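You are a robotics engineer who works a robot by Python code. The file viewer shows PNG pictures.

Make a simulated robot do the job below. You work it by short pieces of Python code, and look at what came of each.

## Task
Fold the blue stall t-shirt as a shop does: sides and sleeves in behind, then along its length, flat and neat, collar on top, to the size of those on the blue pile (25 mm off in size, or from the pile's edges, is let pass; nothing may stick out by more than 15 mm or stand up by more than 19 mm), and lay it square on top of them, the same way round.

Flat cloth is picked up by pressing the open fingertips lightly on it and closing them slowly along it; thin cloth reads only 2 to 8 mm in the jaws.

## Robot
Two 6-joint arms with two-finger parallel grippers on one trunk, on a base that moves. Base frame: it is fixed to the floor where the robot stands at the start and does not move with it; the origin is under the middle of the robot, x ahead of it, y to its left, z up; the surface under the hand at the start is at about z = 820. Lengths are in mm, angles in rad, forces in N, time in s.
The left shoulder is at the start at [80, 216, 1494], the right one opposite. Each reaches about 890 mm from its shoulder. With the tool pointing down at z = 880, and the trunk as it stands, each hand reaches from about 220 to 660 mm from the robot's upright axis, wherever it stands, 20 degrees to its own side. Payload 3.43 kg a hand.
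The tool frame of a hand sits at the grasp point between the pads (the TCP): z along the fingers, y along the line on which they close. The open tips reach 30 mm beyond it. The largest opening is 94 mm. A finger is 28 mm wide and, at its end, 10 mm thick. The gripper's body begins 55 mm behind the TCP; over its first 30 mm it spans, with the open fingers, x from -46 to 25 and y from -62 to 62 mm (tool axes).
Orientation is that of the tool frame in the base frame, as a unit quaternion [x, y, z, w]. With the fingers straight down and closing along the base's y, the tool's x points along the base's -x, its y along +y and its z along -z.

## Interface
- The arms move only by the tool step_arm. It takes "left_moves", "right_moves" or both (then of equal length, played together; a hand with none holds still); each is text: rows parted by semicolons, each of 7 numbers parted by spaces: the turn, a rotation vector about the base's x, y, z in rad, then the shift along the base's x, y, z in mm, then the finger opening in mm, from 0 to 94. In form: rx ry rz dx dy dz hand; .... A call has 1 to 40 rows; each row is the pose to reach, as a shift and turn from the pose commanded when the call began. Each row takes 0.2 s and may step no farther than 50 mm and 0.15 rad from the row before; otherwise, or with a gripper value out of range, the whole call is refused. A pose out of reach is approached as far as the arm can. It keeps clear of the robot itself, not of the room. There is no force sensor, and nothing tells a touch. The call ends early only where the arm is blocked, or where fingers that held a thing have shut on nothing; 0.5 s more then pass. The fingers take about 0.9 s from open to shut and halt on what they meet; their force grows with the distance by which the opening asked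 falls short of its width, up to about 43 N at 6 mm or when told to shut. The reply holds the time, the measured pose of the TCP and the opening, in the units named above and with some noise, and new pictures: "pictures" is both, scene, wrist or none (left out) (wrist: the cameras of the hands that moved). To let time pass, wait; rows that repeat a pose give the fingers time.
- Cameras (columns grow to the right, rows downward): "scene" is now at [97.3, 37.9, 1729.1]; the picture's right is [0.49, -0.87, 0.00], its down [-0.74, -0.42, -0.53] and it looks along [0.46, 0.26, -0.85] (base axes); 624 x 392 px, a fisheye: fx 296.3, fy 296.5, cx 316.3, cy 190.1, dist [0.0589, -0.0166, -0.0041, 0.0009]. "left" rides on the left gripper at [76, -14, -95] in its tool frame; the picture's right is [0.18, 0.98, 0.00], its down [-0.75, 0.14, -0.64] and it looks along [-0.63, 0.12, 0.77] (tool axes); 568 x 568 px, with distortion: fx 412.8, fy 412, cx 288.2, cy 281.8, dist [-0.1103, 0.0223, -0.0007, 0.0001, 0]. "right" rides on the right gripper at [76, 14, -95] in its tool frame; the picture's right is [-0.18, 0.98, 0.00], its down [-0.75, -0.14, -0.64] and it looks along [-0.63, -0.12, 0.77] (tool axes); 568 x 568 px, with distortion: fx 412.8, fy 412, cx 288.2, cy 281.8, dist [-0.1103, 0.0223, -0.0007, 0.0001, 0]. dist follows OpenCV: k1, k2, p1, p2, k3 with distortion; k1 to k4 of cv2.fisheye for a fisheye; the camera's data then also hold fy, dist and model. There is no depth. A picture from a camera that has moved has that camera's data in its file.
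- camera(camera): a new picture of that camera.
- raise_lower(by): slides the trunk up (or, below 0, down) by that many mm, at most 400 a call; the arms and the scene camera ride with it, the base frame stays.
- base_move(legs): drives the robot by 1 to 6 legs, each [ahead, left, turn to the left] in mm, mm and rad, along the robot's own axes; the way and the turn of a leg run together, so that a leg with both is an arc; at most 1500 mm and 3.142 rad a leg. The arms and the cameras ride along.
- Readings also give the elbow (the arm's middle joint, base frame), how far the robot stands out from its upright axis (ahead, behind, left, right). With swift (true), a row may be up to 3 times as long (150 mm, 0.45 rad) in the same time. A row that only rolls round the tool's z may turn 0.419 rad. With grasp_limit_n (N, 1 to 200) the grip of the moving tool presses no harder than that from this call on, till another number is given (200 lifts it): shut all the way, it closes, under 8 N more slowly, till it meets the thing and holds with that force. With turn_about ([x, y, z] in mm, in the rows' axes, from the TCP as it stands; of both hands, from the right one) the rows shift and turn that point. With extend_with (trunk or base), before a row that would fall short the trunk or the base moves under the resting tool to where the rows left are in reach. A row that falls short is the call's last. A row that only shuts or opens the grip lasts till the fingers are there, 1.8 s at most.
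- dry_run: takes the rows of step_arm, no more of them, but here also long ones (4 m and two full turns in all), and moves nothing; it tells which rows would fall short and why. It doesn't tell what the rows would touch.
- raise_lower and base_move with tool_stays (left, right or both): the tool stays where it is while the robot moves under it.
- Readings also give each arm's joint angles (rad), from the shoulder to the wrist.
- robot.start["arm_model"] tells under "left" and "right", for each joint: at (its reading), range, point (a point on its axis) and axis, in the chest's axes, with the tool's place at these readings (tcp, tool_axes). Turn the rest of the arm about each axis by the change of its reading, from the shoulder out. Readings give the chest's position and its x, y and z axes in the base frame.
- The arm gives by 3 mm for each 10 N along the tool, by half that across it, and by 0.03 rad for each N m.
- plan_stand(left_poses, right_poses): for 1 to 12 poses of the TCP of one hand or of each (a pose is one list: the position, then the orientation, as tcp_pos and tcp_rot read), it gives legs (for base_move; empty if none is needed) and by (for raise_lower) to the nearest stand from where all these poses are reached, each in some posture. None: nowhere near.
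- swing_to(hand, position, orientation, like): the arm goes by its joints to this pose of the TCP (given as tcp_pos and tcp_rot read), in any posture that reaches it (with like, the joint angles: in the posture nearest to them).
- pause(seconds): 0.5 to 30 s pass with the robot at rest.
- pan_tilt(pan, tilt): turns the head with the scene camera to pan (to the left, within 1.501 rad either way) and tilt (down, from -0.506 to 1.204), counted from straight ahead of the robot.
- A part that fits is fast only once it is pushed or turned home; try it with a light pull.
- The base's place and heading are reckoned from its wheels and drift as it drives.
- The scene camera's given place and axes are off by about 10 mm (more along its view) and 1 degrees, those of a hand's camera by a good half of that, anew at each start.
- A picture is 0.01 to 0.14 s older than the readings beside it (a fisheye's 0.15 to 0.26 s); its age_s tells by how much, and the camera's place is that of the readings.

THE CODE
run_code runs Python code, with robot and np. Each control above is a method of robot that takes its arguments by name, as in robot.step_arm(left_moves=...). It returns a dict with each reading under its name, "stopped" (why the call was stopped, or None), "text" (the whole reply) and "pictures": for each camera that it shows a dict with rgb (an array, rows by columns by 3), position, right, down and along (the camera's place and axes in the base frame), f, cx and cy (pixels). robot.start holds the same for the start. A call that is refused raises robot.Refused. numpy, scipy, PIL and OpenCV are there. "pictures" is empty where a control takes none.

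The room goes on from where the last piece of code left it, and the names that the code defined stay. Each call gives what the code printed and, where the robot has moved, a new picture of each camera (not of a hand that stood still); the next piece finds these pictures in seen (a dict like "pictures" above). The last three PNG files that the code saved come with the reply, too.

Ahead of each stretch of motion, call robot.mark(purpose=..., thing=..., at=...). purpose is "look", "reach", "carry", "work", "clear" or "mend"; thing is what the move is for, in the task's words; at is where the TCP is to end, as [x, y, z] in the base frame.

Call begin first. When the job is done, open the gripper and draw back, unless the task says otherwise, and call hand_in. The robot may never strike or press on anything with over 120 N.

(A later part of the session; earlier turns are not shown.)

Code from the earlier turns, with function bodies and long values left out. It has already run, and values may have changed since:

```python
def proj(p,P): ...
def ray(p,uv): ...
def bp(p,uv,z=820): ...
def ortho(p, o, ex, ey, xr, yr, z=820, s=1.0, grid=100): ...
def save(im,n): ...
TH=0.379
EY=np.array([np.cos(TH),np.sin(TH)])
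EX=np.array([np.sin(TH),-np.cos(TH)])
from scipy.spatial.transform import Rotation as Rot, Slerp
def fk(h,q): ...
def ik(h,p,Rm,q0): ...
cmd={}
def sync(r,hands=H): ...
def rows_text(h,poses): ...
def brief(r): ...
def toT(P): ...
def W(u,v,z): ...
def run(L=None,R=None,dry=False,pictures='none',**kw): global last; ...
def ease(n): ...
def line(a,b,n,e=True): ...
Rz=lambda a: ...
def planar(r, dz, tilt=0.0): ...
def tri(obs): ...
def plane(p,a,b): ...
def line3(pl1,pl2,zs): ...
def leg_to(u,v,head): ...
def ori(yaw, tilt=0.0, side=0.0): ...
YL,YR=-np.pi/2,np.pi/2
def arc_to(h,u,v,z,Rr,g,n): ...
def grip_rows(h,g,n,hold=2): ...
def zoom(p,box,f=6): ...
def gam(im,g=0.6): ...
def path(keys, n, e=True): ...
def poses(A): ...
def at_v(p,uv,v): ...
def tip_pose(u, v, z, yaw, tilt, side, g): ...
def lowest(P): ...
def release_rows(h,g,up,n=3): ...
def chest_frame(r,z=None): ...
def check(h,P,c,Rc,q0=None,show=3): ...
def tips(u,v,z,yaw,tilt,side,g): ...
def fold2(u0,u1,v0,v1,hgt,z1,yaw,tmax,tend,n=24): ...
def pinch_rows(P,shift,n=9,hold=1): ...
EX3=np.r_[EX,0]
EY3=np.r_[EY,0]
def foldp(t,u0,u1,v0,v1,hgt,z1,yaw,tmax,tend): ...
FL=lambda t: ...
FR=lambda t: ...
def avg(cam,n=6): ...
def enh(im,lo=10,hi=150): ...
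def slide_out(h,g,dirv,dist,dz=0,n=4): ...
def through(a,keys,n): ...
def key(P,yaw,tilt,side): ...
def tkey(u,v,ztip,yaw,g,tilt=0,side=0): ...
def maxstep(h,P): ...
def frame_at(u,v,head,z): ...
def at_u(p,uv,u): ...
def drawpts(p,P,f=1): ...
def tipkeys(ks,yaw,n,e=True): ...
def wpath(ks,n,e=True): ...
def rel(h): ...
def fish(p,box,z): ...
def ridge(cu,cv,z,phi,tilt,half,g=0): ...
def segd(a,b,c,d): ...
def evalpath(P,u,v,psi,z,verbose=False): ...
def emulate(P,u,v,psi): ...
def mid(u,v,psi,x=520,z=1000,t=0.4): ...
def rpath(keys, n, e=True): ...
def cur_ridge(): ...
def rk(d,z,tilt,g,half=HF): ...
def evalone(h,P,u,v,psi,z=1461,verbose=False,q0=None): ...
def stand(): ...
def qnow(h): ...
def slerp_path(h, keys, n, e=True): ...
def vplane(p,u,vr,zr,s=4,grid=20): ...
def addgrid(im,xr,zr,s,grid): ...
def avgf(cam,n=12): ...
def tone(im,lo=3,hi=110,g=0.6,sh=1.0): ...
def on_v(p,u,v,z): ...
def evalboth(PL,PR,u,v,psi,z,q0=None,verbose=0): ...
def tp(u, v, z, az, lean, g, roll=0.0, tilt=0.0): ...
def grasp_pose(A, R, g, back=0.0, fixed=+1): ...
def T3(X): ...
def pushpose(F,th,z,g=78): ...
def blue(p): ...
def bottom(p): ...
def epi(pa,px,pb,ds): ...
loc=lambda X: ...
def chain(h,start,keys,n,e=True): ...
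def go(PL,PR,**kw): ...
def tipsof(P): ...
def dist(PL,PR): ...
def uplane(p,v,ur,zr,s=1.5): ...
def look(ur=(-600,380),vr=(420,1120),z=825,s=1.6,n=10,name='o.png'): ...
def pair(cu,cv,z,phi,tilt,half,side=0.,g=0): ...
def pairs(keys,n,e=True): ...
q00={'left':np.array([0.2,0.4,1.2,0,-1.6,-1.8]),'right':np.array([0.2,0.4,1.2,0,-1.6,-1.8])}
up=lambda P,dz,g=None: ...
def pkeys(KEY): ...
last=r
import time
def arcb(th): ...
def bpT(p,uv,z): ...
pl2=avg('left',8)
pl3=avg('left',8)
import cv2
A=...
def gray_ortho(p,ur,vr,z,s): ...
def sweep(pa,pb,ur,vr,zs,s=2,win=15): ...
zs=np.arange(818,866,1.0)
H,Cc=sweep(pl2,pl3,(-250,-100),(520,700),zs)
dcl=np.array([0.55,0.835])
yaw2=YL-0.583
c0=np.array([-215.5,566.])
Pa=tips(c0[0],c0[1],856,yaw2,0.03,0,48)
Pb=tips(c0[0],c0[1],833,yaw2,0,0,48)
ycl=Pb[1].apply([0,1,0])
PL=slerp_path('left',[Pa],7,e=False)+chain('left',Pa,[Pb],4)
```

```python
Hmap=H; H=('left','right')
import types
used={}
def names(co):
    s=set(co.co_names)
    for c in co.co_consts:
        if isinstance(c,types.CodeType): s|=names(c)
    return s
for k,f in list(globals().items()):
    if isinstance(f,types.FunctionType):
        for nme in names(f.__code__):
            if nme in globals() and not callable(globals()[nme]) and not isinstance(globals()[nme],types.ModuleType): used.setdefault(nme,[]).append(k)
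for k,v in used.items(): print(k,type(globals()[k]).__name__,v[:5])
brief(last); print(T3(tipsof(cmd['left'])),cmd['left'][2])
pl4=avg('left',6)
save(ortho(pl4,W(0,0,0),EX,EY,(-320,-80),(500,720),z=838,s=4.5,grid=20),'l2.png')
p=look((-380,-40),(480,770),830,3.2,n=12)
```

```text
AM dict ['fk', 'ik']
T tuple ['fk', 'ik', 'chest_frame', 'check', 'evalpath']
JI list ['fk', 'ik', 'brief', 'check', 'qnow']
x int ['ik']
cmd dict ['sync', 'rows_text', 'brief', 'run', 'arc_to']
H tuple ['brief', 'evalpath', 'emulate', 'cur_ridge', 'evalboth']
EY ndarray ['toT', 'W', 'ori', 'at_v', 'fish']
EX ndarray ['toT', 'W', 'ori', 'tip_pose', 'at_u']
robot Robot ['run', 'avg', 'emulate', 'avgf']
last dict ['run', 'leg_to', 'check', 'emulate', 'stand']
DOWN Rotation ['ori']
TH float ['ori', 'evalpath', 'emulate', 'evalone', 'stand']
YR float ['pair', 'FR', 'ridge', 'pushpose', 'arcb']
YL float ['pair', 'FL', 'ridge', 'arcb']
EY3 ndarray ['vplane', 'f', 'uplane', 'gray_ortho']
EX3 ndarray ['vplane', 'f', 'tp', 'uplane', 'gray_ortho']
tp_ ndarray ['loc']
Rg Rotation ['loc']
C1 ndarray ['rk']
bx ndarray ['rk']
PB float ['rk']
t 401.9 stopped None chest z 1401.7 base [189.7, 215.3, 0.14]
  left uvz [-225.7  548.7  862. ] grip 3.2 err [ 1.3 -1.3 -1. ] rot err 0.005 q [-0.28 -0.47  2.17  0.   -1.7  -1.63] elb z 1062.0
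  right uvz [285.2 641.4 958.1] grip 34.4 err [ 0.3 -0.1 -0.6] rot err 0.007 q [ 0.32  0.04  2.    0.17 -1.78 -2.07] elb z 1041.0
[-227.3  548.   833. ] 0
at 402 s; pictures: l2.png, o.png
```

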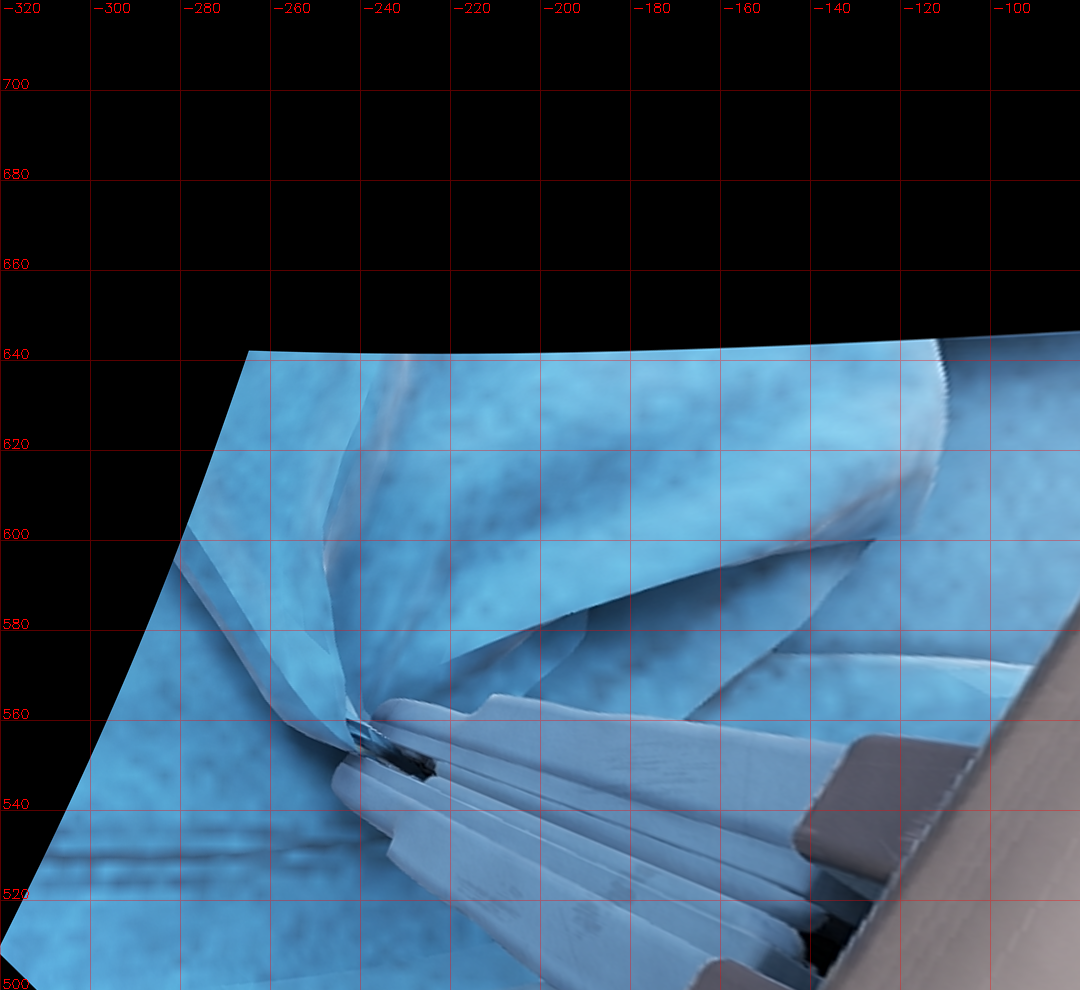

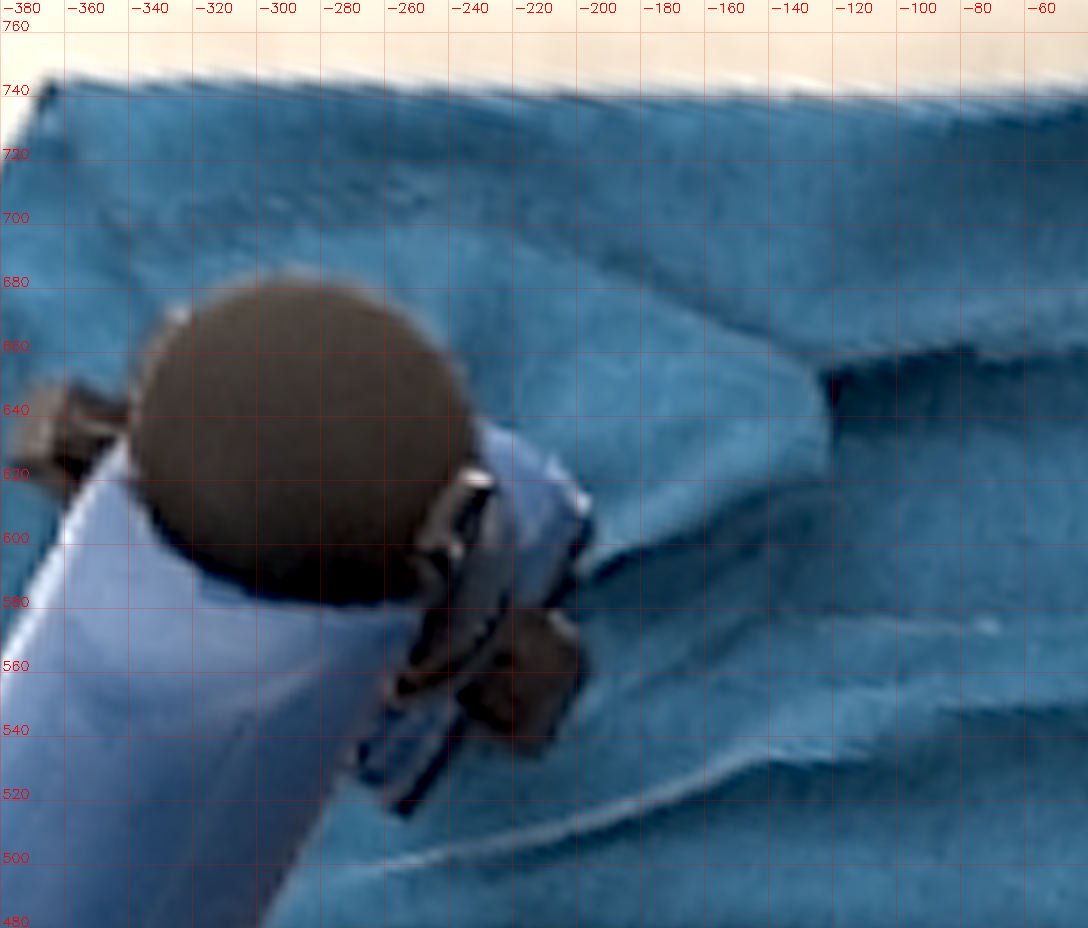

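```python
def tl(c,z,a,g): return tips(c[0],c[1],z,yaw2,a*dcl[1],a*dcl[0],g)
c1=np.array([-227.3,548.])
PL=slerp_path('left',[tl(c1-dcl*2,838,0.62,0)],7)
PL+=[tl(c1-dcl*2,838,0.62,14)]
PL+=chain('left',PL[-1],[tl(c1-dcl*22,845,0.66,14),tl(c1-dcl*40,868,0.55,16),tl(c1-dcl*25+np.array([10,0]),920,0.25,24)],11)
print(maxstep('left',PL))
r=run(PL,None,dry=True)
```

```text
(np.float64(13.3), 0.113)
left hand would fall short: row 10, 11, 12 (row 10: the arm would meet the robot's body; short by 4.0 mm and 0.0 rad; another posture of the arm reaches the last pose; with extend_with the robot looks for a place from which the rows are in reach)
at 402 s; pictures: scene
```

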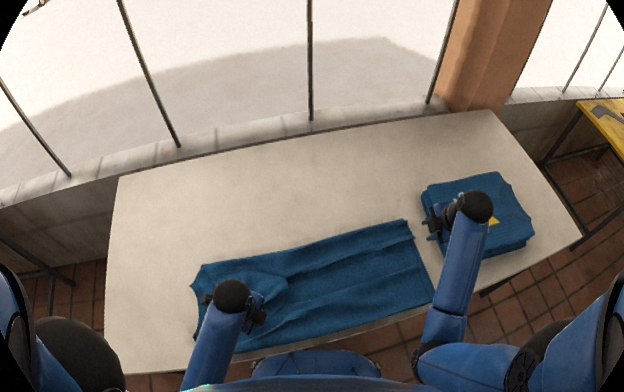

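```python
def tl(c,z,a,g): return tips(c[0],c[1],z,yaw2,a*0.72,a*0.69,g)
PL=slerp_path('left',[tl(c1-dcl*2,838,0.56,0)],7)
PL+=[tl(c1-dcl*2,838,0.56,14)]
PL+=chain('left',PL[-1],[tl(c1-dcl*22,844,0.54,14),tl(c1-dcl*38,866,0.42,16),tl(c1+np.array([25,-5]),925,0.2,24)],12)
robot.mark(purpose='clear',thing='blue stall t-shirt: let go of the cuff',at=[float(x) for x in PL[-1][0]])
r=go(PL,None)
pl5=avg('left',6)
save(ortho(pl5,W(0,0,0),EX,EY,(-320,-80),(500,720),z=836,s=4.5,grid=20),'l2.png')
p=look((-440,320),(440,800),826,1.9,n=14)
```

```text
left hand would fall short: row 9, 10, 11, 12 (row 9: the arm would meet the robot's body; short by 6.0 mm and 0.0 rad; another posture of the arm reaches the last pose; with extend_with the robot looks for a place from which the rows are in reach)
at 402 s; pictures: scene, l2.png, o.png
```

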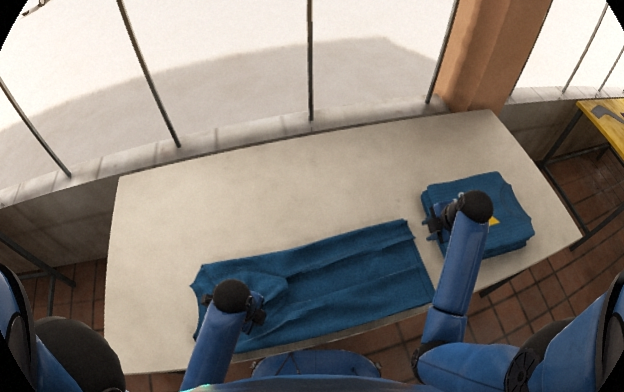

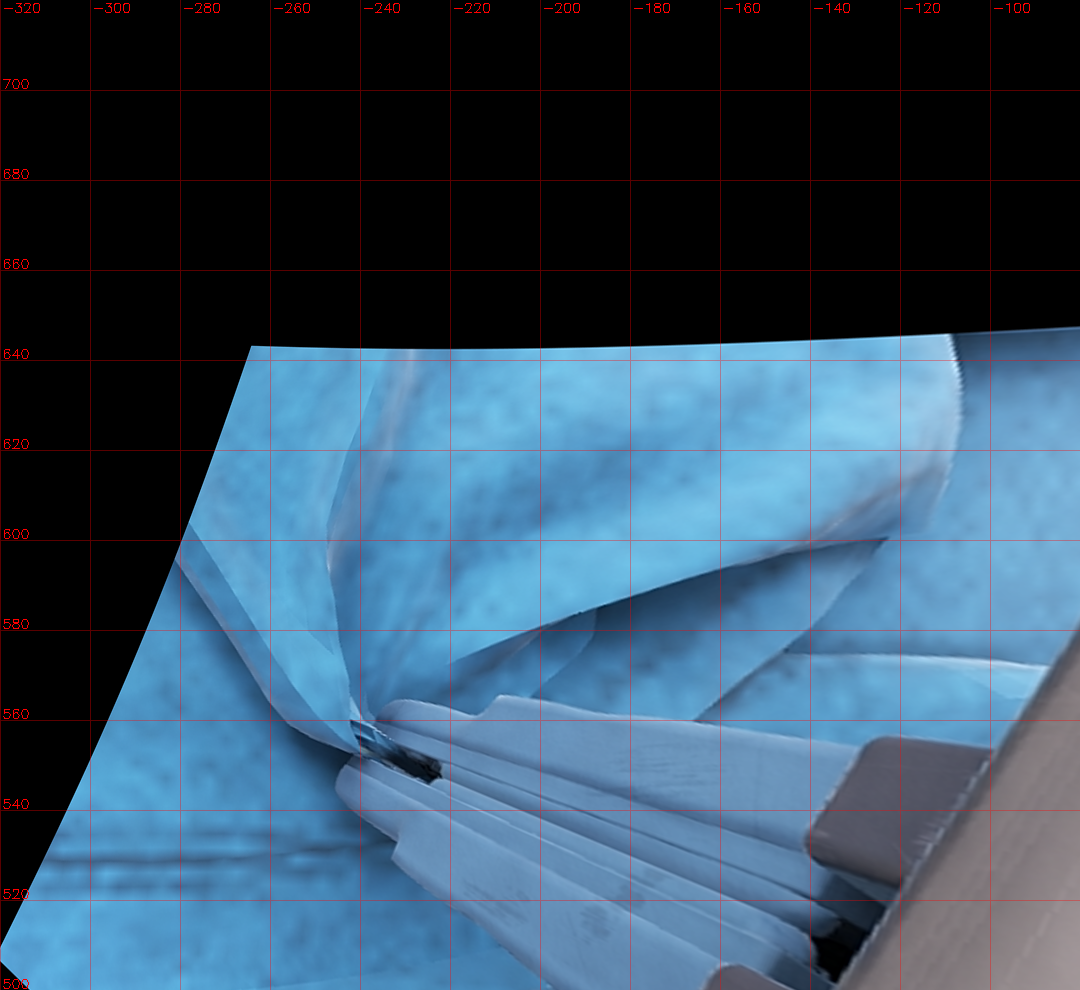

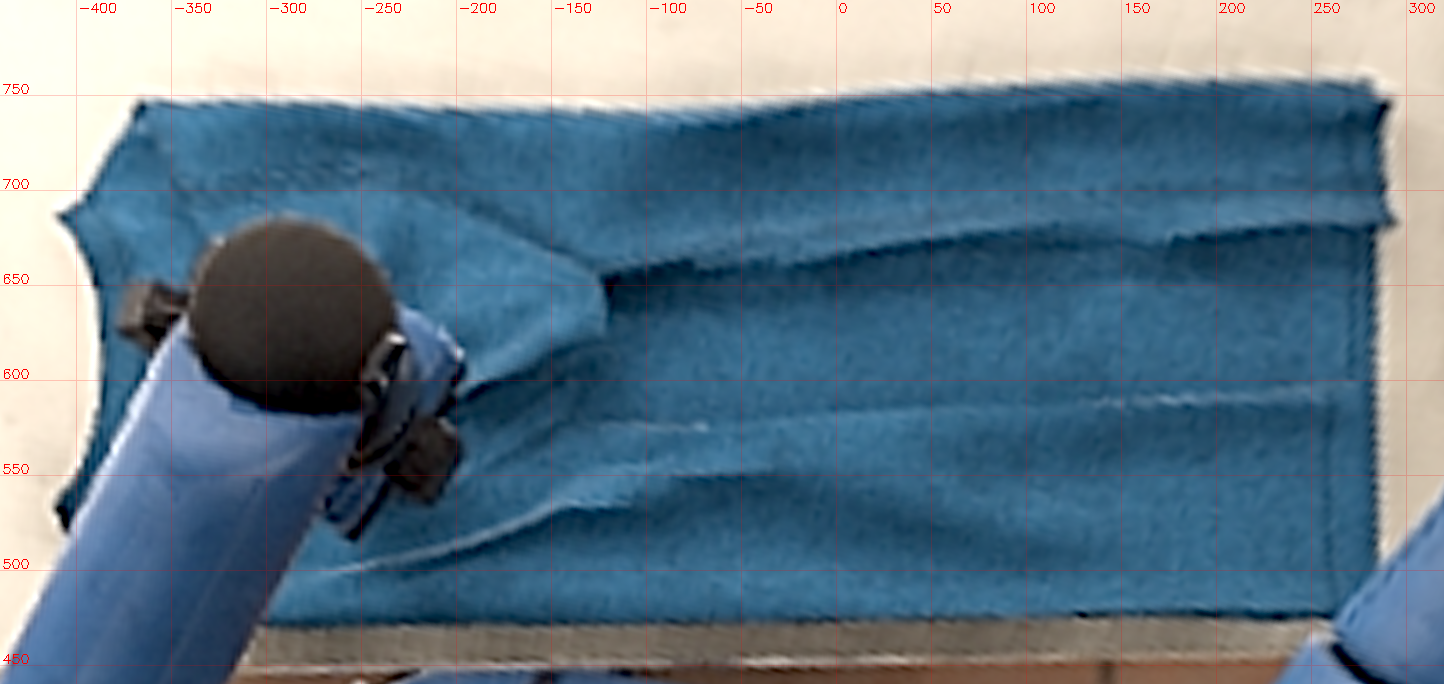

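```python
import io, contextlib
def dry_ok(PL,PR):
    f=io.StringIO()
    with contextlib.redirect_stdout(f): rr=run(PL,PR,dry=True)
    t=f.getvalue()+(rr['text'] if isinstance(rr,dict) else '')
    return 'every row is in reach' in t, t
for (tv,tu) in [(0.5,0.15),(0.45,0.15),(0.45,0.05),(0.38,0.15),(0.35,0.05)]:
    tl=lambda c,z,a,g: tips(c[0],c[1],z,yaw2+0.15*min(a,1),a*tv,a*tu,g)
    PL=slerp_path('left',[tl(c1-dcl*2,838,1,0)],6)
    PL+=[tl(c1-dcl*2,838,1,14)]
    PL+=chain('left',PL[-1],[tl(c1-dcl*22,844,.95,14),tl(c1-dcl*36,866,0.8,16),tl(c1+np.array([25,5]),925,0.4,24)],12)
    ok,t=dry_ok(PL,None); print(tv,tu,ok,t[:100])
    if ok: break
if ok:
    robot.mark(purpose='clear',thing='blue stall t-shirt: let go of the cuff',at=[float(x) for x in PL[-1][0]])
    r=go(PL,None)
    pl5=avg('left',6)
    save(ortho(pl5,W(0,0,0),EX,EY,(-320,-80),(500,720),z=836,s=4.5,grid=20),'l2.png')
    p=look((-440,320),(440,800),826,1.9,n=14)
```

```text
0.5 0.15 True every row is in reach
every row is in reach
every row is in reach
t 411.0 stopped None chest z 1401.7 base [189.7, 215.3, 0.14]
  left uvz [-203.   547.6  954.3] grip 23.2 err [ 0.9 -0.8 -0. ] rot err 0.001 q [-0.47 -0.52  2.48 -0.08 -1.77 -1.42] elb z 1068.0
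  right uvz [285.3 641.5 958.1] grip 34.4 err [ 0.4 -0.1 -0.6] rot err 0.007 q [ 0.32  0.04  2.    0.17 -1.78 -2.07] elb z 1041.0
at 411 s; pictures: scene, left, l2.png, o.png
```

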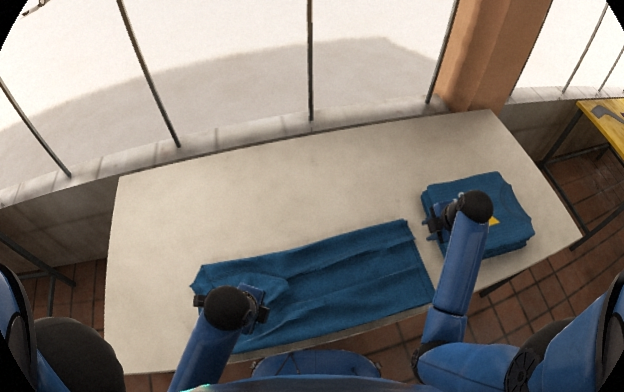

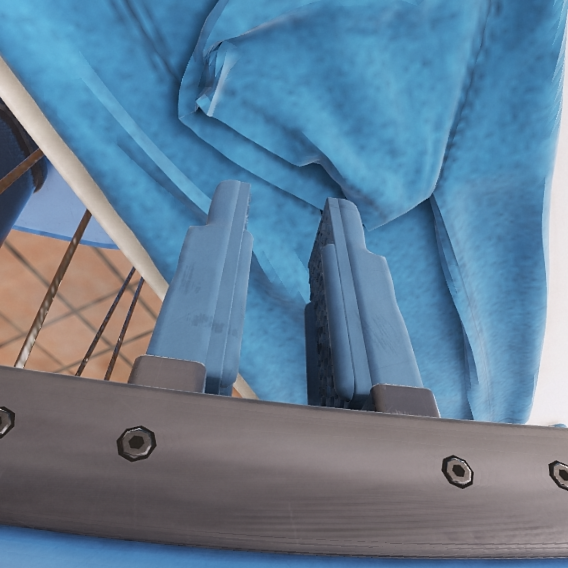

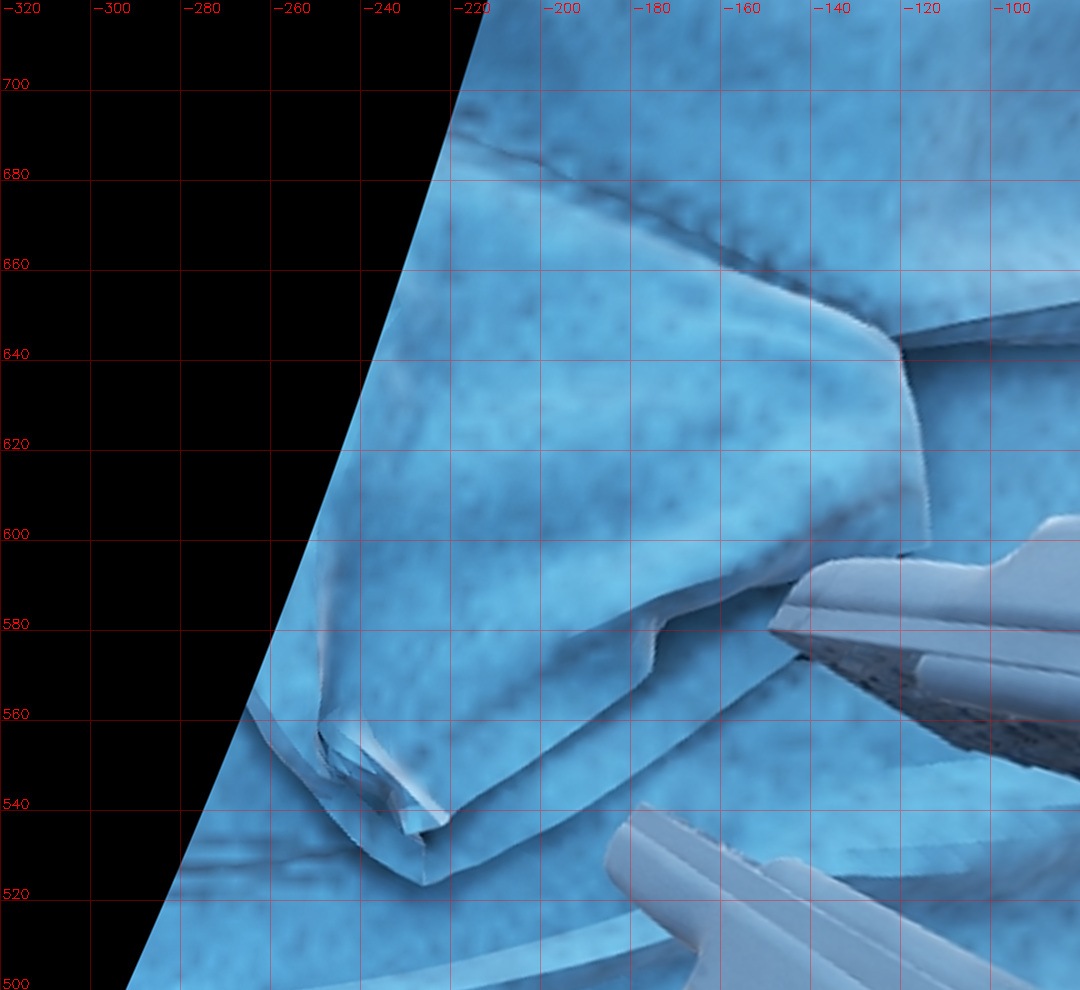

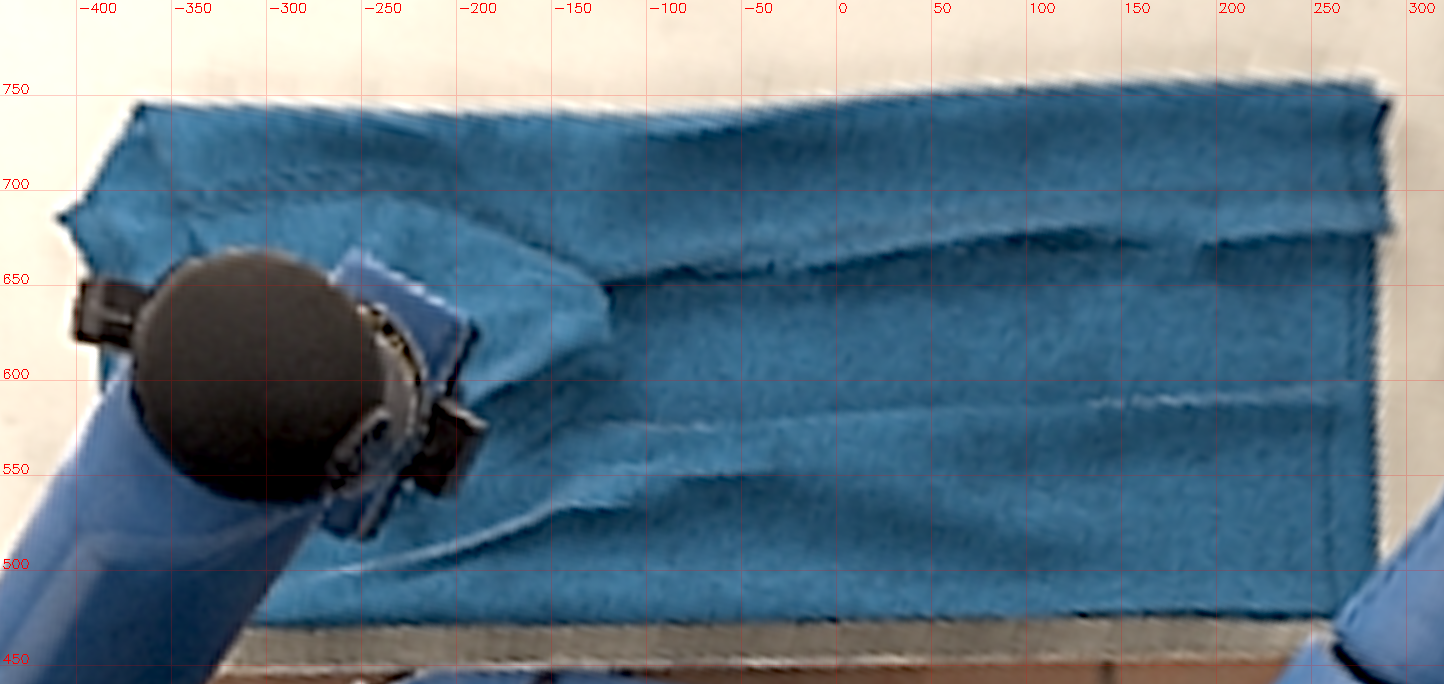

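```python
P=tp(250,520,820,0,0,40); print(np.round(P[1].as_matrix().T@np.c_[EX3,EY3,[0,0,1]],2))
P=tp(250,520,820,0,0.5,40,0,0.3); print(np.round(P[1].as_matrix().T@np.c_[EX3,EY3,[0,0,1]],2))
P=tp(250,520,820,0.2,0,40); print(np.round(P[1].as_matrix().T@np.c_[EX3,EY3,[0,0,1]],2))
t0=time.time()
o=evalboth([tp(250,520,820,0,0,40)],[tp(250,722,820,0,0,40)],425,200,0.7,1401,q0=q00,verbose=1); print(o,time.time()-t0)
o=evalone('left',[tp(250,520,820,0,0,40)],425,200,0.7,1401,verbose=True); print(o)
print(q00)
print({h:[(j['range']) for j in robot.start['arm_model'][h]['joints']] if 'joints' in robot.start['arm_model'][h] else robot.start['arm_model'][h].keys() for h in H})
print(last['text'])
```

```text
[[-0. -1.  0.]
 [-1. -0.  0.]
 [ 0.  0. -1.]]
[[-0.   -0.96 -0.3 ]
 [-0.88  0.14 -0.46]
 [ 0.48  0.26 -0.84]]
[[ 0.2  -0.98  0.  ]
 [-0.98 -0.2   0.  ]
 [ 0.    0.   -1.  ]]
0 [-0.8   0.12  1.59  0.   -1.72  0.1 ] [-0.03  0.21  1.47 -0.   -1.69  0.73] [0, 0] 135
({'err': 0.0, 'clear': 134.94, 'q5': 0.29, 'q5min': 1.69, 'elb': 208.02, 'q3min': 1.47, 'q3max': 1.59, 'q4': 0.0, 'q6': 0.73, 'dq': 0.0}, {'left': array([-8.03171110e-01,  1.20837087e-01,  1.59435548e+00,  1.71283473e-04, -1.71536445e+00,  1.03247226e-01]), 'right': array([-3.07547277e-02,  2.12638728e-01,  1.47488036e+00, -1.43942831e-04, -1.68759481e+00,  7.30659886e-01])}) 0.032910823822021484
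[-0.8   0.12  1.59  0.   -1.72  0.1 ] 0 elbow [ 217.  202. 1046.] wrist [ 250.  520. 1055.]
{'err': 0.0, 'q5': 0.29, 'q5min': 1.72, 'elb': 208.02, 'q3min': 1.59, 'q3max': 1.59, 'q4': 0.0, 'q6': 0.1}
{'left': array([ 0.2,  0.4,  1.2,  0. , -1.6, -1.8]), 'right': array([ 0.2,  0.4,  1.2,  0. , -1.6, -1.8])}
{'left': dict_keys(['at', 'range', 'point', 'axis', 'slides', 'tcp', 'tool_axes']), 'right': dict_keys(['at', 'range', 'point', 'axis', 'slides', 'tcp', 'tool_axes'])}
t: 411.0
left_tcp_pos: [433.6, 391.2, 954.3]
left_tcp_rot: [0.754, 0.649, 0.084, 0.061]
left_grip_width: 23.2
left_joint angles: [-0.468, -0.515, 0.0, 2.477, -0.084, -1.77, -1.417]
left_elbow: [100.0, 487.0, 1068.0]
right_tcp_pos: [701.5, -27.7, 958.1]
right_tcp_rot: [0.818, -0.555, 0.084, -0.127]
right_grip_width: 34.4
right_joint angles: [0.323, 0.042, 0.0, 2.005, 0.168, -1.785, -2.073]
right_elbow: [350.0, 3.0, 1041.0]
left joints allow a turn about the tool's z of: [1.571, -4.363]
trunk travel left (down, up): [-733.0, 107.0]
robot x, y, heading: [189.7, 215.3, 0.14]
stands out: [510.0, 370.0, 380.0, 420.0]
chest position: [189.9, 214.8, 1401.7]
chest axes: [[0.9901, 0.1405, -0.0002], [-0.1405, 0.9901, 0.0001], [0.0003, -0.0001, 1.0]]
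head pan, tilt: [-0.002, 0.948]
at 411 s; pictures: none, as the robot has not moved
```

```python
def feas(u,z,lean,tilt,us,vs,psi,zt,vn=520,vf=722):
    Pn=tp(u,vn,z,0,lean,0,0,tilt); Pf=tp(u,vf,z,0,lean,0,0,tilt)
    PL,PR=([Pn],[Pf]) if psi>0 else ([Pf],[Pn])
    m,_=evalboth(PL,PR,us,vs,psi,zt,q0=q00)
    return m['err']<0.5 and m['clear']>95 and m['q5']>0.04 and m['elb']>203 and m['q3min']>0.55, m
offs=np.arange(-50,520,40)
for psi in (-0.6,-0.9,0.6,0.9):
  for zt in (1401,1490):
    sg=-np.sign(psi)
    print('psi',psi,'zt',zt,'      ',' '.join('%4d'%o for o in offs))
    for nme,z,leans,tilt in (('grasp',820,[0],0),('mid',970,[0,0.3*sg],0.1),('apex',1116,[0,.3*sg,.6*sg],0.2),('end',838,[0.5],0)):
        row=[]
        for o in offs:
            row.append(''.join(str(i) if feas(0,z,l,tilt,-sg*o,240,psi,zt)[0] else '' for i,l in enumerate(leans)))
        print('  %-20s'%nme,' '.join('%4s'%(x or '.') for x in row))
```

```text
psi -0.6 zt 1401         -50  -10   30   70  110  150  190  230  270  310  350  390  430  470  510
  grasp                   .    .    .    .    0    0    0    0    0    0    0    .    .    .    .
  mid                     .    .    .    .    .    .    .    .    .    .    .    .    1    1    1
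  apex                    .    .    .    .    .    .    .    .    .    .    .    .    .    .    .
  end                     .    .    .    .    .    .    0    0    0    0    0    0    0    0    .
psi -0.6 zt 1490         -50  -10   30   70  110  150  190  230  270  310  350  390  430  470  510
  grasp                   .    .    .    .    0    0    0    0    0    .    .    .    .    .    .
  mid                     .    .    .    0    0   01   01   01   01   01   01   01    1    1    .
  apex                    .    .    .    .    .    .    .    .    .    .    .    2    2    2    2
  end                     .    .    .    .    .    .    .    0    0    0    0    0    .    .    .
psi -0.9 zt 1401         -50  -10   30   70  110  150  190  230  270  310  350  390  430  470  510
  grasp                   .    .    .    .    .    .    .    0    0    0    0    0    0    .    .
  mid                     .    .    .    .    .    .    .    .    .    .    .    1    1    1    1
  apex                    .    .    .    .    .    .    .    .    .    .    .    .    .    .    2
  end                     .    .    .    .    .    .    .    .    .    .    0    0    0    0    0
psi -0.9 zt 1490         -50  -10   30   70  110  150  190  230  270  310  350  390  430  470  510
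  grasp                   .    .    .    .    .    .    .    0    0    0    0    .    .    .    .
  mid                     .    .    .    .    .    .    .    0   01   01   01   01   01   01    1
  apex                    .    .    .    .    .    .    .    .    .    .    2    2    2   12   12
  end                     .    .    .    .    .    .    .    .    .    .    0    0    0    0    .
psi 0.6 zt 1401         -50  -10   30   70  110  150  190  230  270  310  350  390  430  470  510
  grasp                   .    .    .    .    0    0    0    0    0    0    0    .    .    .    .
  mid                     .    .    .    .    .    .    .    .    .    .    .    .    1    1    1
  apex                    .    .    .    .    .    .    .    .    .    .    .    .    .    .    .
  end                     .    .    .    .    .    .    0    0    .    .    .    .    .    .    .
psi 0.6 zt 1490         -50  -10   30   70  110  150  190  230  270  310  350  390  430  470  510
  grasp                   .    .    .    .    0    0    0    0    0    .    .    .    .    .    .
  mid                     .    .    .    0    0   01   01   01   01   01   01   01    1    1    .
  apex                    .    .    .    .    .    .    .    .    .    .    .    2    2    2    2
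  end                     .    0    0    0    0    0    .    .    .    .    .    .    .    .    .
psi 0.9 zt 1401         -50  -10   30   70  110  150  190  230  270  310  350  390  430  470  510
  grasp                   .    .    .    .    .    .    .    0    0    0    0    0    0    .    .
  mid                     .    .    .    .    .    .    .    .    .    .    .    1    1    1    1
  apex                    .    .    .    .    .    .    .    .    .    .    .    .    .    .    2
  end                     .    .    .    .    .    .    .    .    0    0    .    .    .    .    .
psi 0.9 zt 1490         -50  -10   30   70  110  150  190  230  270  310  350  390  430  470  510
  grasp                   .    .    .    .    .    .    .    0    0    0    0    .    .    .    .
  mid                     .    .    .    .    .    .    .    0   01   01   01   01   01   01    1
  apex                    .    .    .    .    .    .    .    .    .    .    2    2    2   12   12
  end                     .    .    .    .    0    0    0    0    .    .    .    .    .    .    .
at 411 s; pictures: none, as the robot has not moved
```

```python
offs=np.arange(-30,620,40)
for psi in (0.5,0.65):
    zt=1500
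    print('psi',psi,'zt',zt,'          ',' '.join('%3d'%o for o in offs))
    for z,leans,tilt in ((820,[0],0),(1116,[-.5,-.7,-.9],0.2),(1116,[-.5,-.7],0.4),(1060,[-.2,-.4,-.6],0.2),(1060,[-.2,-.4],0.35),(1010,[0,-.2,-.4],0.2),(1010,[-.2],0.35),(930,[0,-.2,.2],0.1),(840,[0,.25,.5],0.0),(840,[.5],0.15)):
      for l in leans:
        print('  z%5d l%5.2f t%4.2f     '%(z,l,tilt),' '.join('  #' if feas(0,z,l,tilt,o,245,psi,zt)[0] else '  .' for o in offs))
```

```text
psi 0.5 zt 1500            -30  10  50  90 130 170 210 250 290 330 370 410 450 490 530 570 610
  z  820 l 0.00 t0.00        .   .   #   #   #   #   #   #   .   .   .   .   .   .   .   .   .
  z 1116 l-0.50 t0.20        .   .   .   .   .   .   .   .   .   .   .   #   #   #   #   .   .
  z 1116 l-0.70 t0.20        .   .   .   .   .   .   .   .   .   .   #   #   #   #   #   #   .
  z 1116 l-0.90 t0.20        .   .   .   .   .   .   .   .   .   .   #   #   #   #   #   #   .
  z 1116 l-0.50 t0.40        .   .   .   .   .   .   .   .   #   #   #   #   #   #   #   .   .
  z 1116 l-0.70 t0.40        .   .   .   .   .   .   .   .   #   #   #   #   #   #   #   #   .
  z 1060 l-0.20 t0.20        .   .   .   .   .   .   .   .   #   #   #   #   #   .   .   .   .
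  z 1060 l-0.40 t0.20        .   .   .   .   .   .   .   .   #   #   #   #   #   #   .   .   .
  z 1060 l-0.60 t0.20        .   .   .   .   .   .   .   .   #   #   #   #   #   #   #   .   .
  z 1060 l-0.20 t0.35        .   .   .   .   #   #   #   #   #   #   #   #   #   #   .   .   .
  z 1060 l-0.40 t0.35        .   .   .   .   .   .   #   #   #   #   #   #   #   #   .   .   .
  z 1010 l 0.00 t0.20        .   #   #   #   #   #   #   #   #   #   #   #   .   .   .   .   .
  z 1010 l-0.20 t0.20        .   .   .   #   #   #   #   #   #   #   #   #   #   .   .   .   .
  z 1010 l-0.40 t0.20        .   .   .   .   .   #   #   #   #   #   #   #   #   #   .   .   .
  z 1010 l-0.20 t0.35        .   .   #   #   #   #   #   #   #   #   #   #   #   .   .   .   .
  z  930 l 0.00 t0.10        .   #   #   #   #   #   #   #   #   #   .   .   .   .   .   .   .
  z  930 l-0.20 t0.10        .   .   .   #   #   #   #   #   #   #   #   .   .   .   .   .   .
  z  930 l 0.20 t0.10        #   #   #   #   #   #   #   #   #   .   .   .   .   .   .   .   .
  z  840 l 0.00 t0.00        .   .   #   #   #   #   #   #   .   .   .   .   .   .   .   .   .
  z  840 l 0.25 t0.00        .   #   #   #   #   #   .   .   .   .   .   .   .   .   .   .   .
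  z  840 l 0.50 t0.00        #   #   #   #   #   .   .   .   .   .   .   .   .   .   .   .   .
  z  840 l 0.50 t0.15        #   #   #   #   #   .   .   .   .   .   .   .   .   .   .   .   .
psi 0.65 zt 1500            -30  10  50  90 130 170 210 250 290 330 370 410 450 490 530 570 610
  z  820 l 0.00 t0.00        .   .   .   .   #   #   #   #   #   .   .   .   .   .   .   .   .
  z 1116 l-0.50 t0.20        .   .   .   .   .   .   .   .   .   .   .   #   #   #   #   #   .
  z 1116 l-0.70 t0.20        .   .   .   .   .   .   .   .   .   .   #   #   #   #   #   #   #
  z 1116 l-0.90 t0.20        .   .   .   .   .   .   .   .   .   #   #   #   #   #   #   #   #
  z 1116 l-0.50 t0.40        .   .   .   .   .   .   .   #   #   #   #   #   #   #   #   #   .
  z 1116 l-0.70 t0.40        .   .   .   .   .   .   .   .   #   #   #   #   #   #   #   #   #
  z 1060 l-0.20 t0.20        .   .   .   .   .   .   .   .   #   #   #   #   #   #   .   .   .
  z 1060 l-0.40 t0.20        .   .   .   .   .   .   .   .   #   #   #   #   #   #   #   .   .
  z 1060 l-0.60 t0.20        .   .   .   .   .   .   .   .   #   #   #   #   #   #   #   #   .
  z 1060 l-0.20 t0.35        .   .   .   #   #   #   #   #   #   #   #   #   #   #   .   .   .
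  z 1060 l-0.40 t0.35        .   .   .   .   .   #   #   #   #   #   #   #   #   #   #   .   .
  z 1010 l 0.00 t0.20        .   .   #   #   #   #   #   #   #   #   #   #   #   .   .   .   .
  z 1010 l-0.20 t0.20        .   .   .   .   #   #   #   #   #   #   #   #   #   #   .   .   .
  z 1010 l-0.40 t0.20        .   .   .   .   .   #   #   #   #   #   #   #   #   #   #   .   .
  z 1010 l-0.20 t0.35        .   .   .   #   #   #   #   #   #   #   #   #   #   #   .   .   .
  z  930 l 0.00 t0.10        .   .   .   #   #   #   #   #   #   #   #   .   .   .   .   .   .
  z  930 l-0.20 t0.10        .   .   .   .   #   #   #   #   #   #   #   #   .   .   .   .   .
  z  930 l 0.20 t0.10        .   #   #   #   #   #   #   #   #   #   .   .   .   .   .   .   .
  z  840 l 0.00 t0.00        .   .   .   .   #   #   #   #   #   .   .   .   .   .   .   .   .
  z  840 l 0.25 t0.00        .   .   #   #   #   #   #   #   .   .   .   .   .   .   .   .   .
  z  840 l 0.50 t0.00        .   #   #   #   #   #   .   .   .   .   .   .   .   .   .   .   .
  z  840 l 0.50 t0.15        #   #   #   #   #   #   .   .   .   .   .   .   .   .   .   .   .
at 411 s; pictures: none, as the robot has not moved
```

```python
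lg=leg_to(320,245,TH+0.5); print(lg)
robot.mark(purpose='reach',thing='blue stall t-shirt: hem corners',at=[float(x) for x in W(265,522,850)])
r=robot.raise_lower(by=96); sync(r); last=r
r=robot.base_move(legs=[list(map(float,np.ravel(lg)))]); sync(r); last=r
brief(r); print(stand())
p=look((-480,800),(420,900),824,1.15,n=12)
```

```text
[-70.9, -454.9, 0.739]
t 416.7 stopped None chest z 1497.5 base [355.0, -213.8, 0.896]
  left uvz [  75.9  409.4 1049.8] grip 23.2 err [0. 0. 0.] rot err 0.000 q [-0.47 -0.52  2.48 -0.08 -1.77 -1.42] elb z 1164.0
  right uvz [ 366.4  813.2 1053.8] grip 34.4 err [0. 0. 0.] rot err 0.000 q [ 0.32  0.04  2.01  0.17 -1.78 -2.08] elb z 1137.0
(np.float64(329.9747275077073), np.float64(250.70324929329155), 0.517, 1497.5)
at 417 s; pictures: scene, right, left, o.png
```

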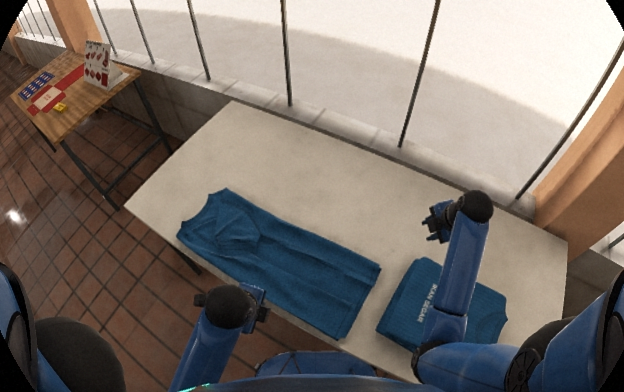

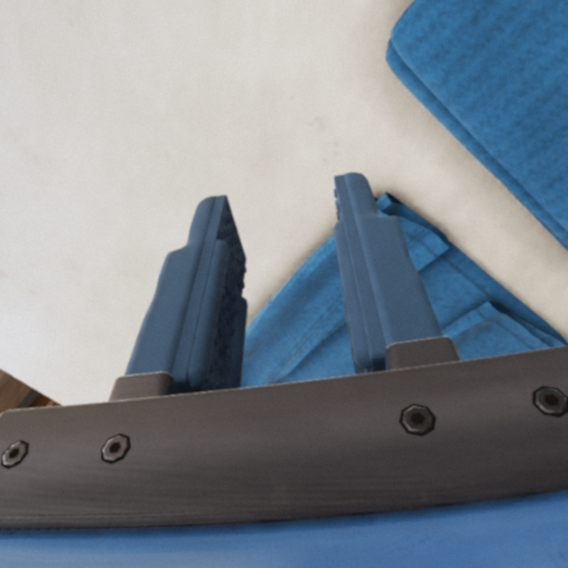

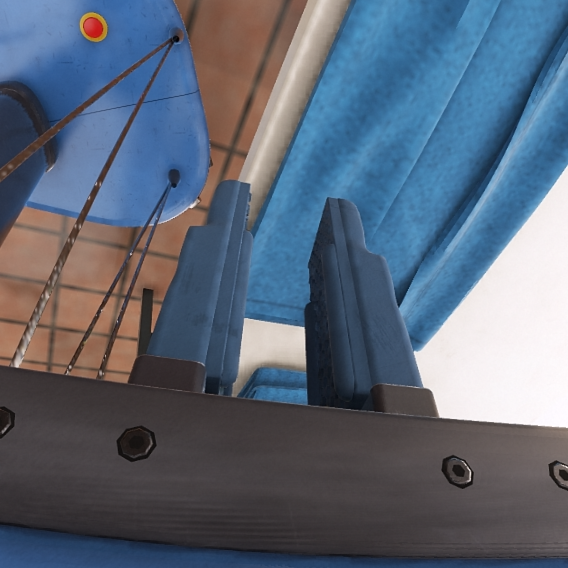

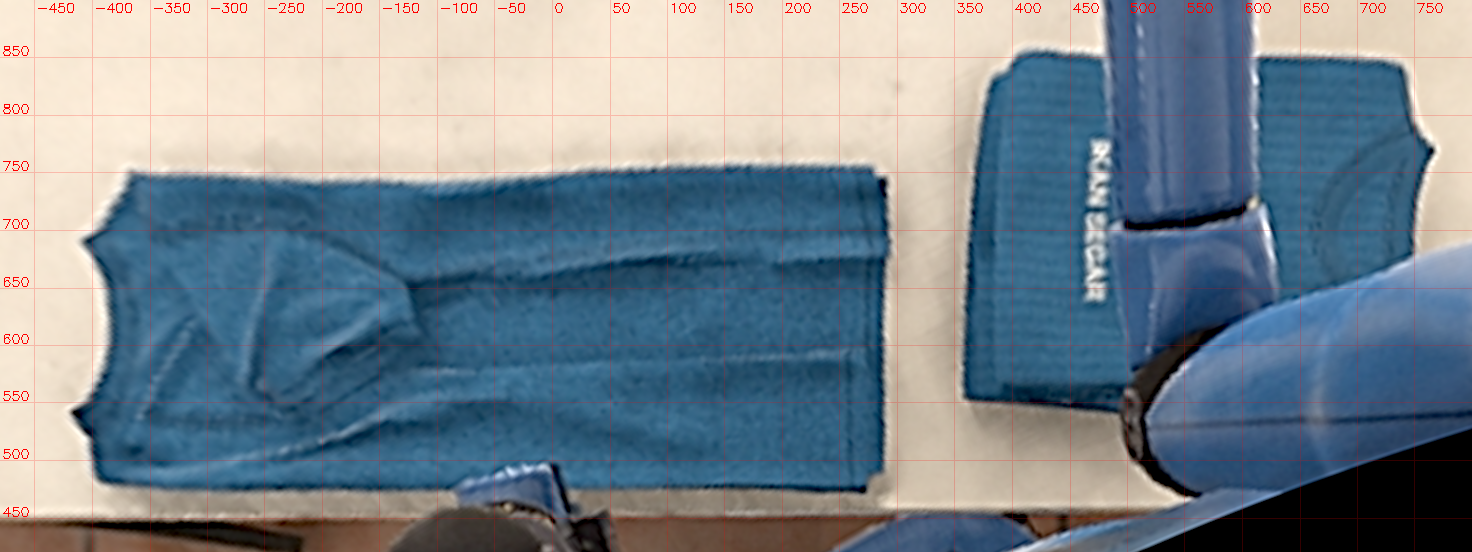

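```python
p0=look((-460,-200),(440,790),824,3.0,n=14,name='c.png')
PL=slerp_path('left',[tp(215,500,960,0,-0.05,46,0,0.12),tp(268,522,880,0,0,46)],20)
PR=slerp_path('right',[tp(310,765,965,0,-0.05,46,0,0.1),tp(268,722,880,0,0,46)],20)
print(maxstep('left',PL),maxstep('right',PR))
print(dry_ok(PL,PR))
m,_=evalboth(PL,PR,*stand()[:3],stand()[3],q0={h:qnow(h) for h in H}); print(m)
```

```text
(np.float64(23.1), 0.129) (np.float64(30.2), 0.214)
(True, 'every row is in reach\nevery row is in reach')
{'err': 0.0, 'clear': 117.04, 'q5': 0.18, 'q5min': 1.62, 'elb': 212.64, 'q3min': 1.6, 'q3max': 2.48, 'q4': 0.17, 'q6': 1.93, 'dq': 0.23}
at 417 s; pictures: scene, c.png
```

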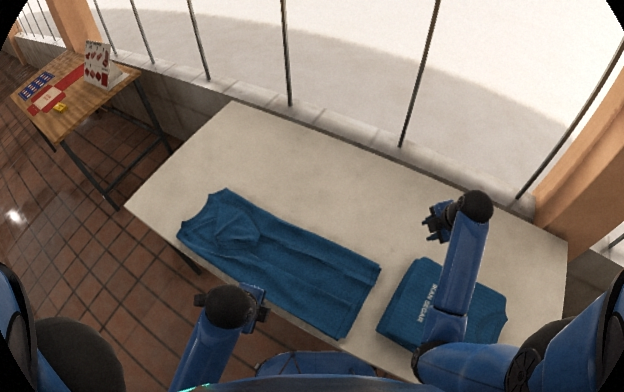

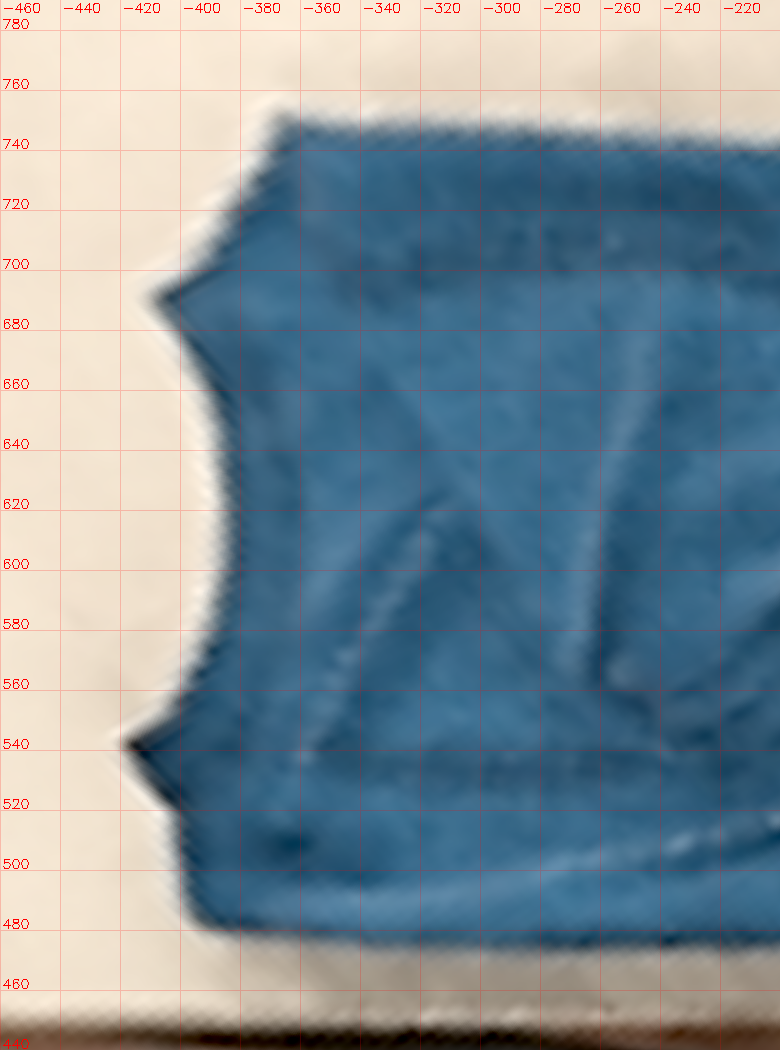

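```python
def smooth_to(h,P,n,via=None,start=None):
    S=start or cmd[h]; out=[]
    rv=(P[1]*S[1].inv()).as_rotvec()
    for i in range(1,n+1):
        s=i/n; e=0.5*(0.5-0.5*np.cos(np.pi*s))+0.5*s
        pos=(1-e)*S[0]+e*P[0] if via is None else (1-e)**2*S[0]+2*e*(1-e)*via+e*e*P[0]
        out.append((pos,Rot.from_rotvec(rv*e)*S[1],S[2]+(P[2]-S[2])*min(1,1.5*e)))
    return out
PL=smooth_to('left',tp(268,522,880,0,0,46),22,via=W(240,510,1020))
PR=smooth_to('right',tp(268,722,880,0,0,46),22,via=W(275,730,1020))
print(maxstep('left',PL),maxstep('right',PR))
m,_=evalboth(PL,PR,*stand()[:3],stand()[3],q0={h:qnow(h) for h in H}); print(m)
robot.mark(purpose='reach',thing='blue stall t-shirt: hem corners',at=[float(x) for x in PL[-1][0]])
r=go(PL,PR)
pa=avg('left',6); pb=avg('right',6)
save(np.hstack([ortho(pa,W(0,0,0),EX,EY,(190,330),(450,620),z=825,s=4.5,grid=10),ortho(pb,W(0,0,0),EX,EY,(190,330),(630,800),z=825,s=4.5,grid=10)]),'l2.png')
```

```text
(np.float64(16.6), 0.079) (np.float64(11.6), 0.136)
{'err': 0.0, 'clear': 117.04, 'q5': 0.13, 'q5min': 1.62, 'elb': 212.64, 'q3min': 1.6, 'q3max': 2.47, 'q4': 0.15, 'q6': 2.0, 'dq': 0.16}
every row is in reach
t 421.6 stopped None chest z 1497.5 base [355.0, -213.8, 0.896]
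  left uvz [267.9 522.6 910.4] grip 44.3 err [0.5 0.3 0.4] rot err 0.006 q [-1.01 -0.    1.63 -0.   -1.63  0.49] elb z 1135.0
  right uvz [267.2 722.2 910.3] grip 46.3 err [-0.1  0.8  0.3] rot err 0.002 q [-0.09  0.02  1.6   0.   -1.62  0.61] elb z 1136.0
at 422 s; pictures: scene, right, left, l2.png
```

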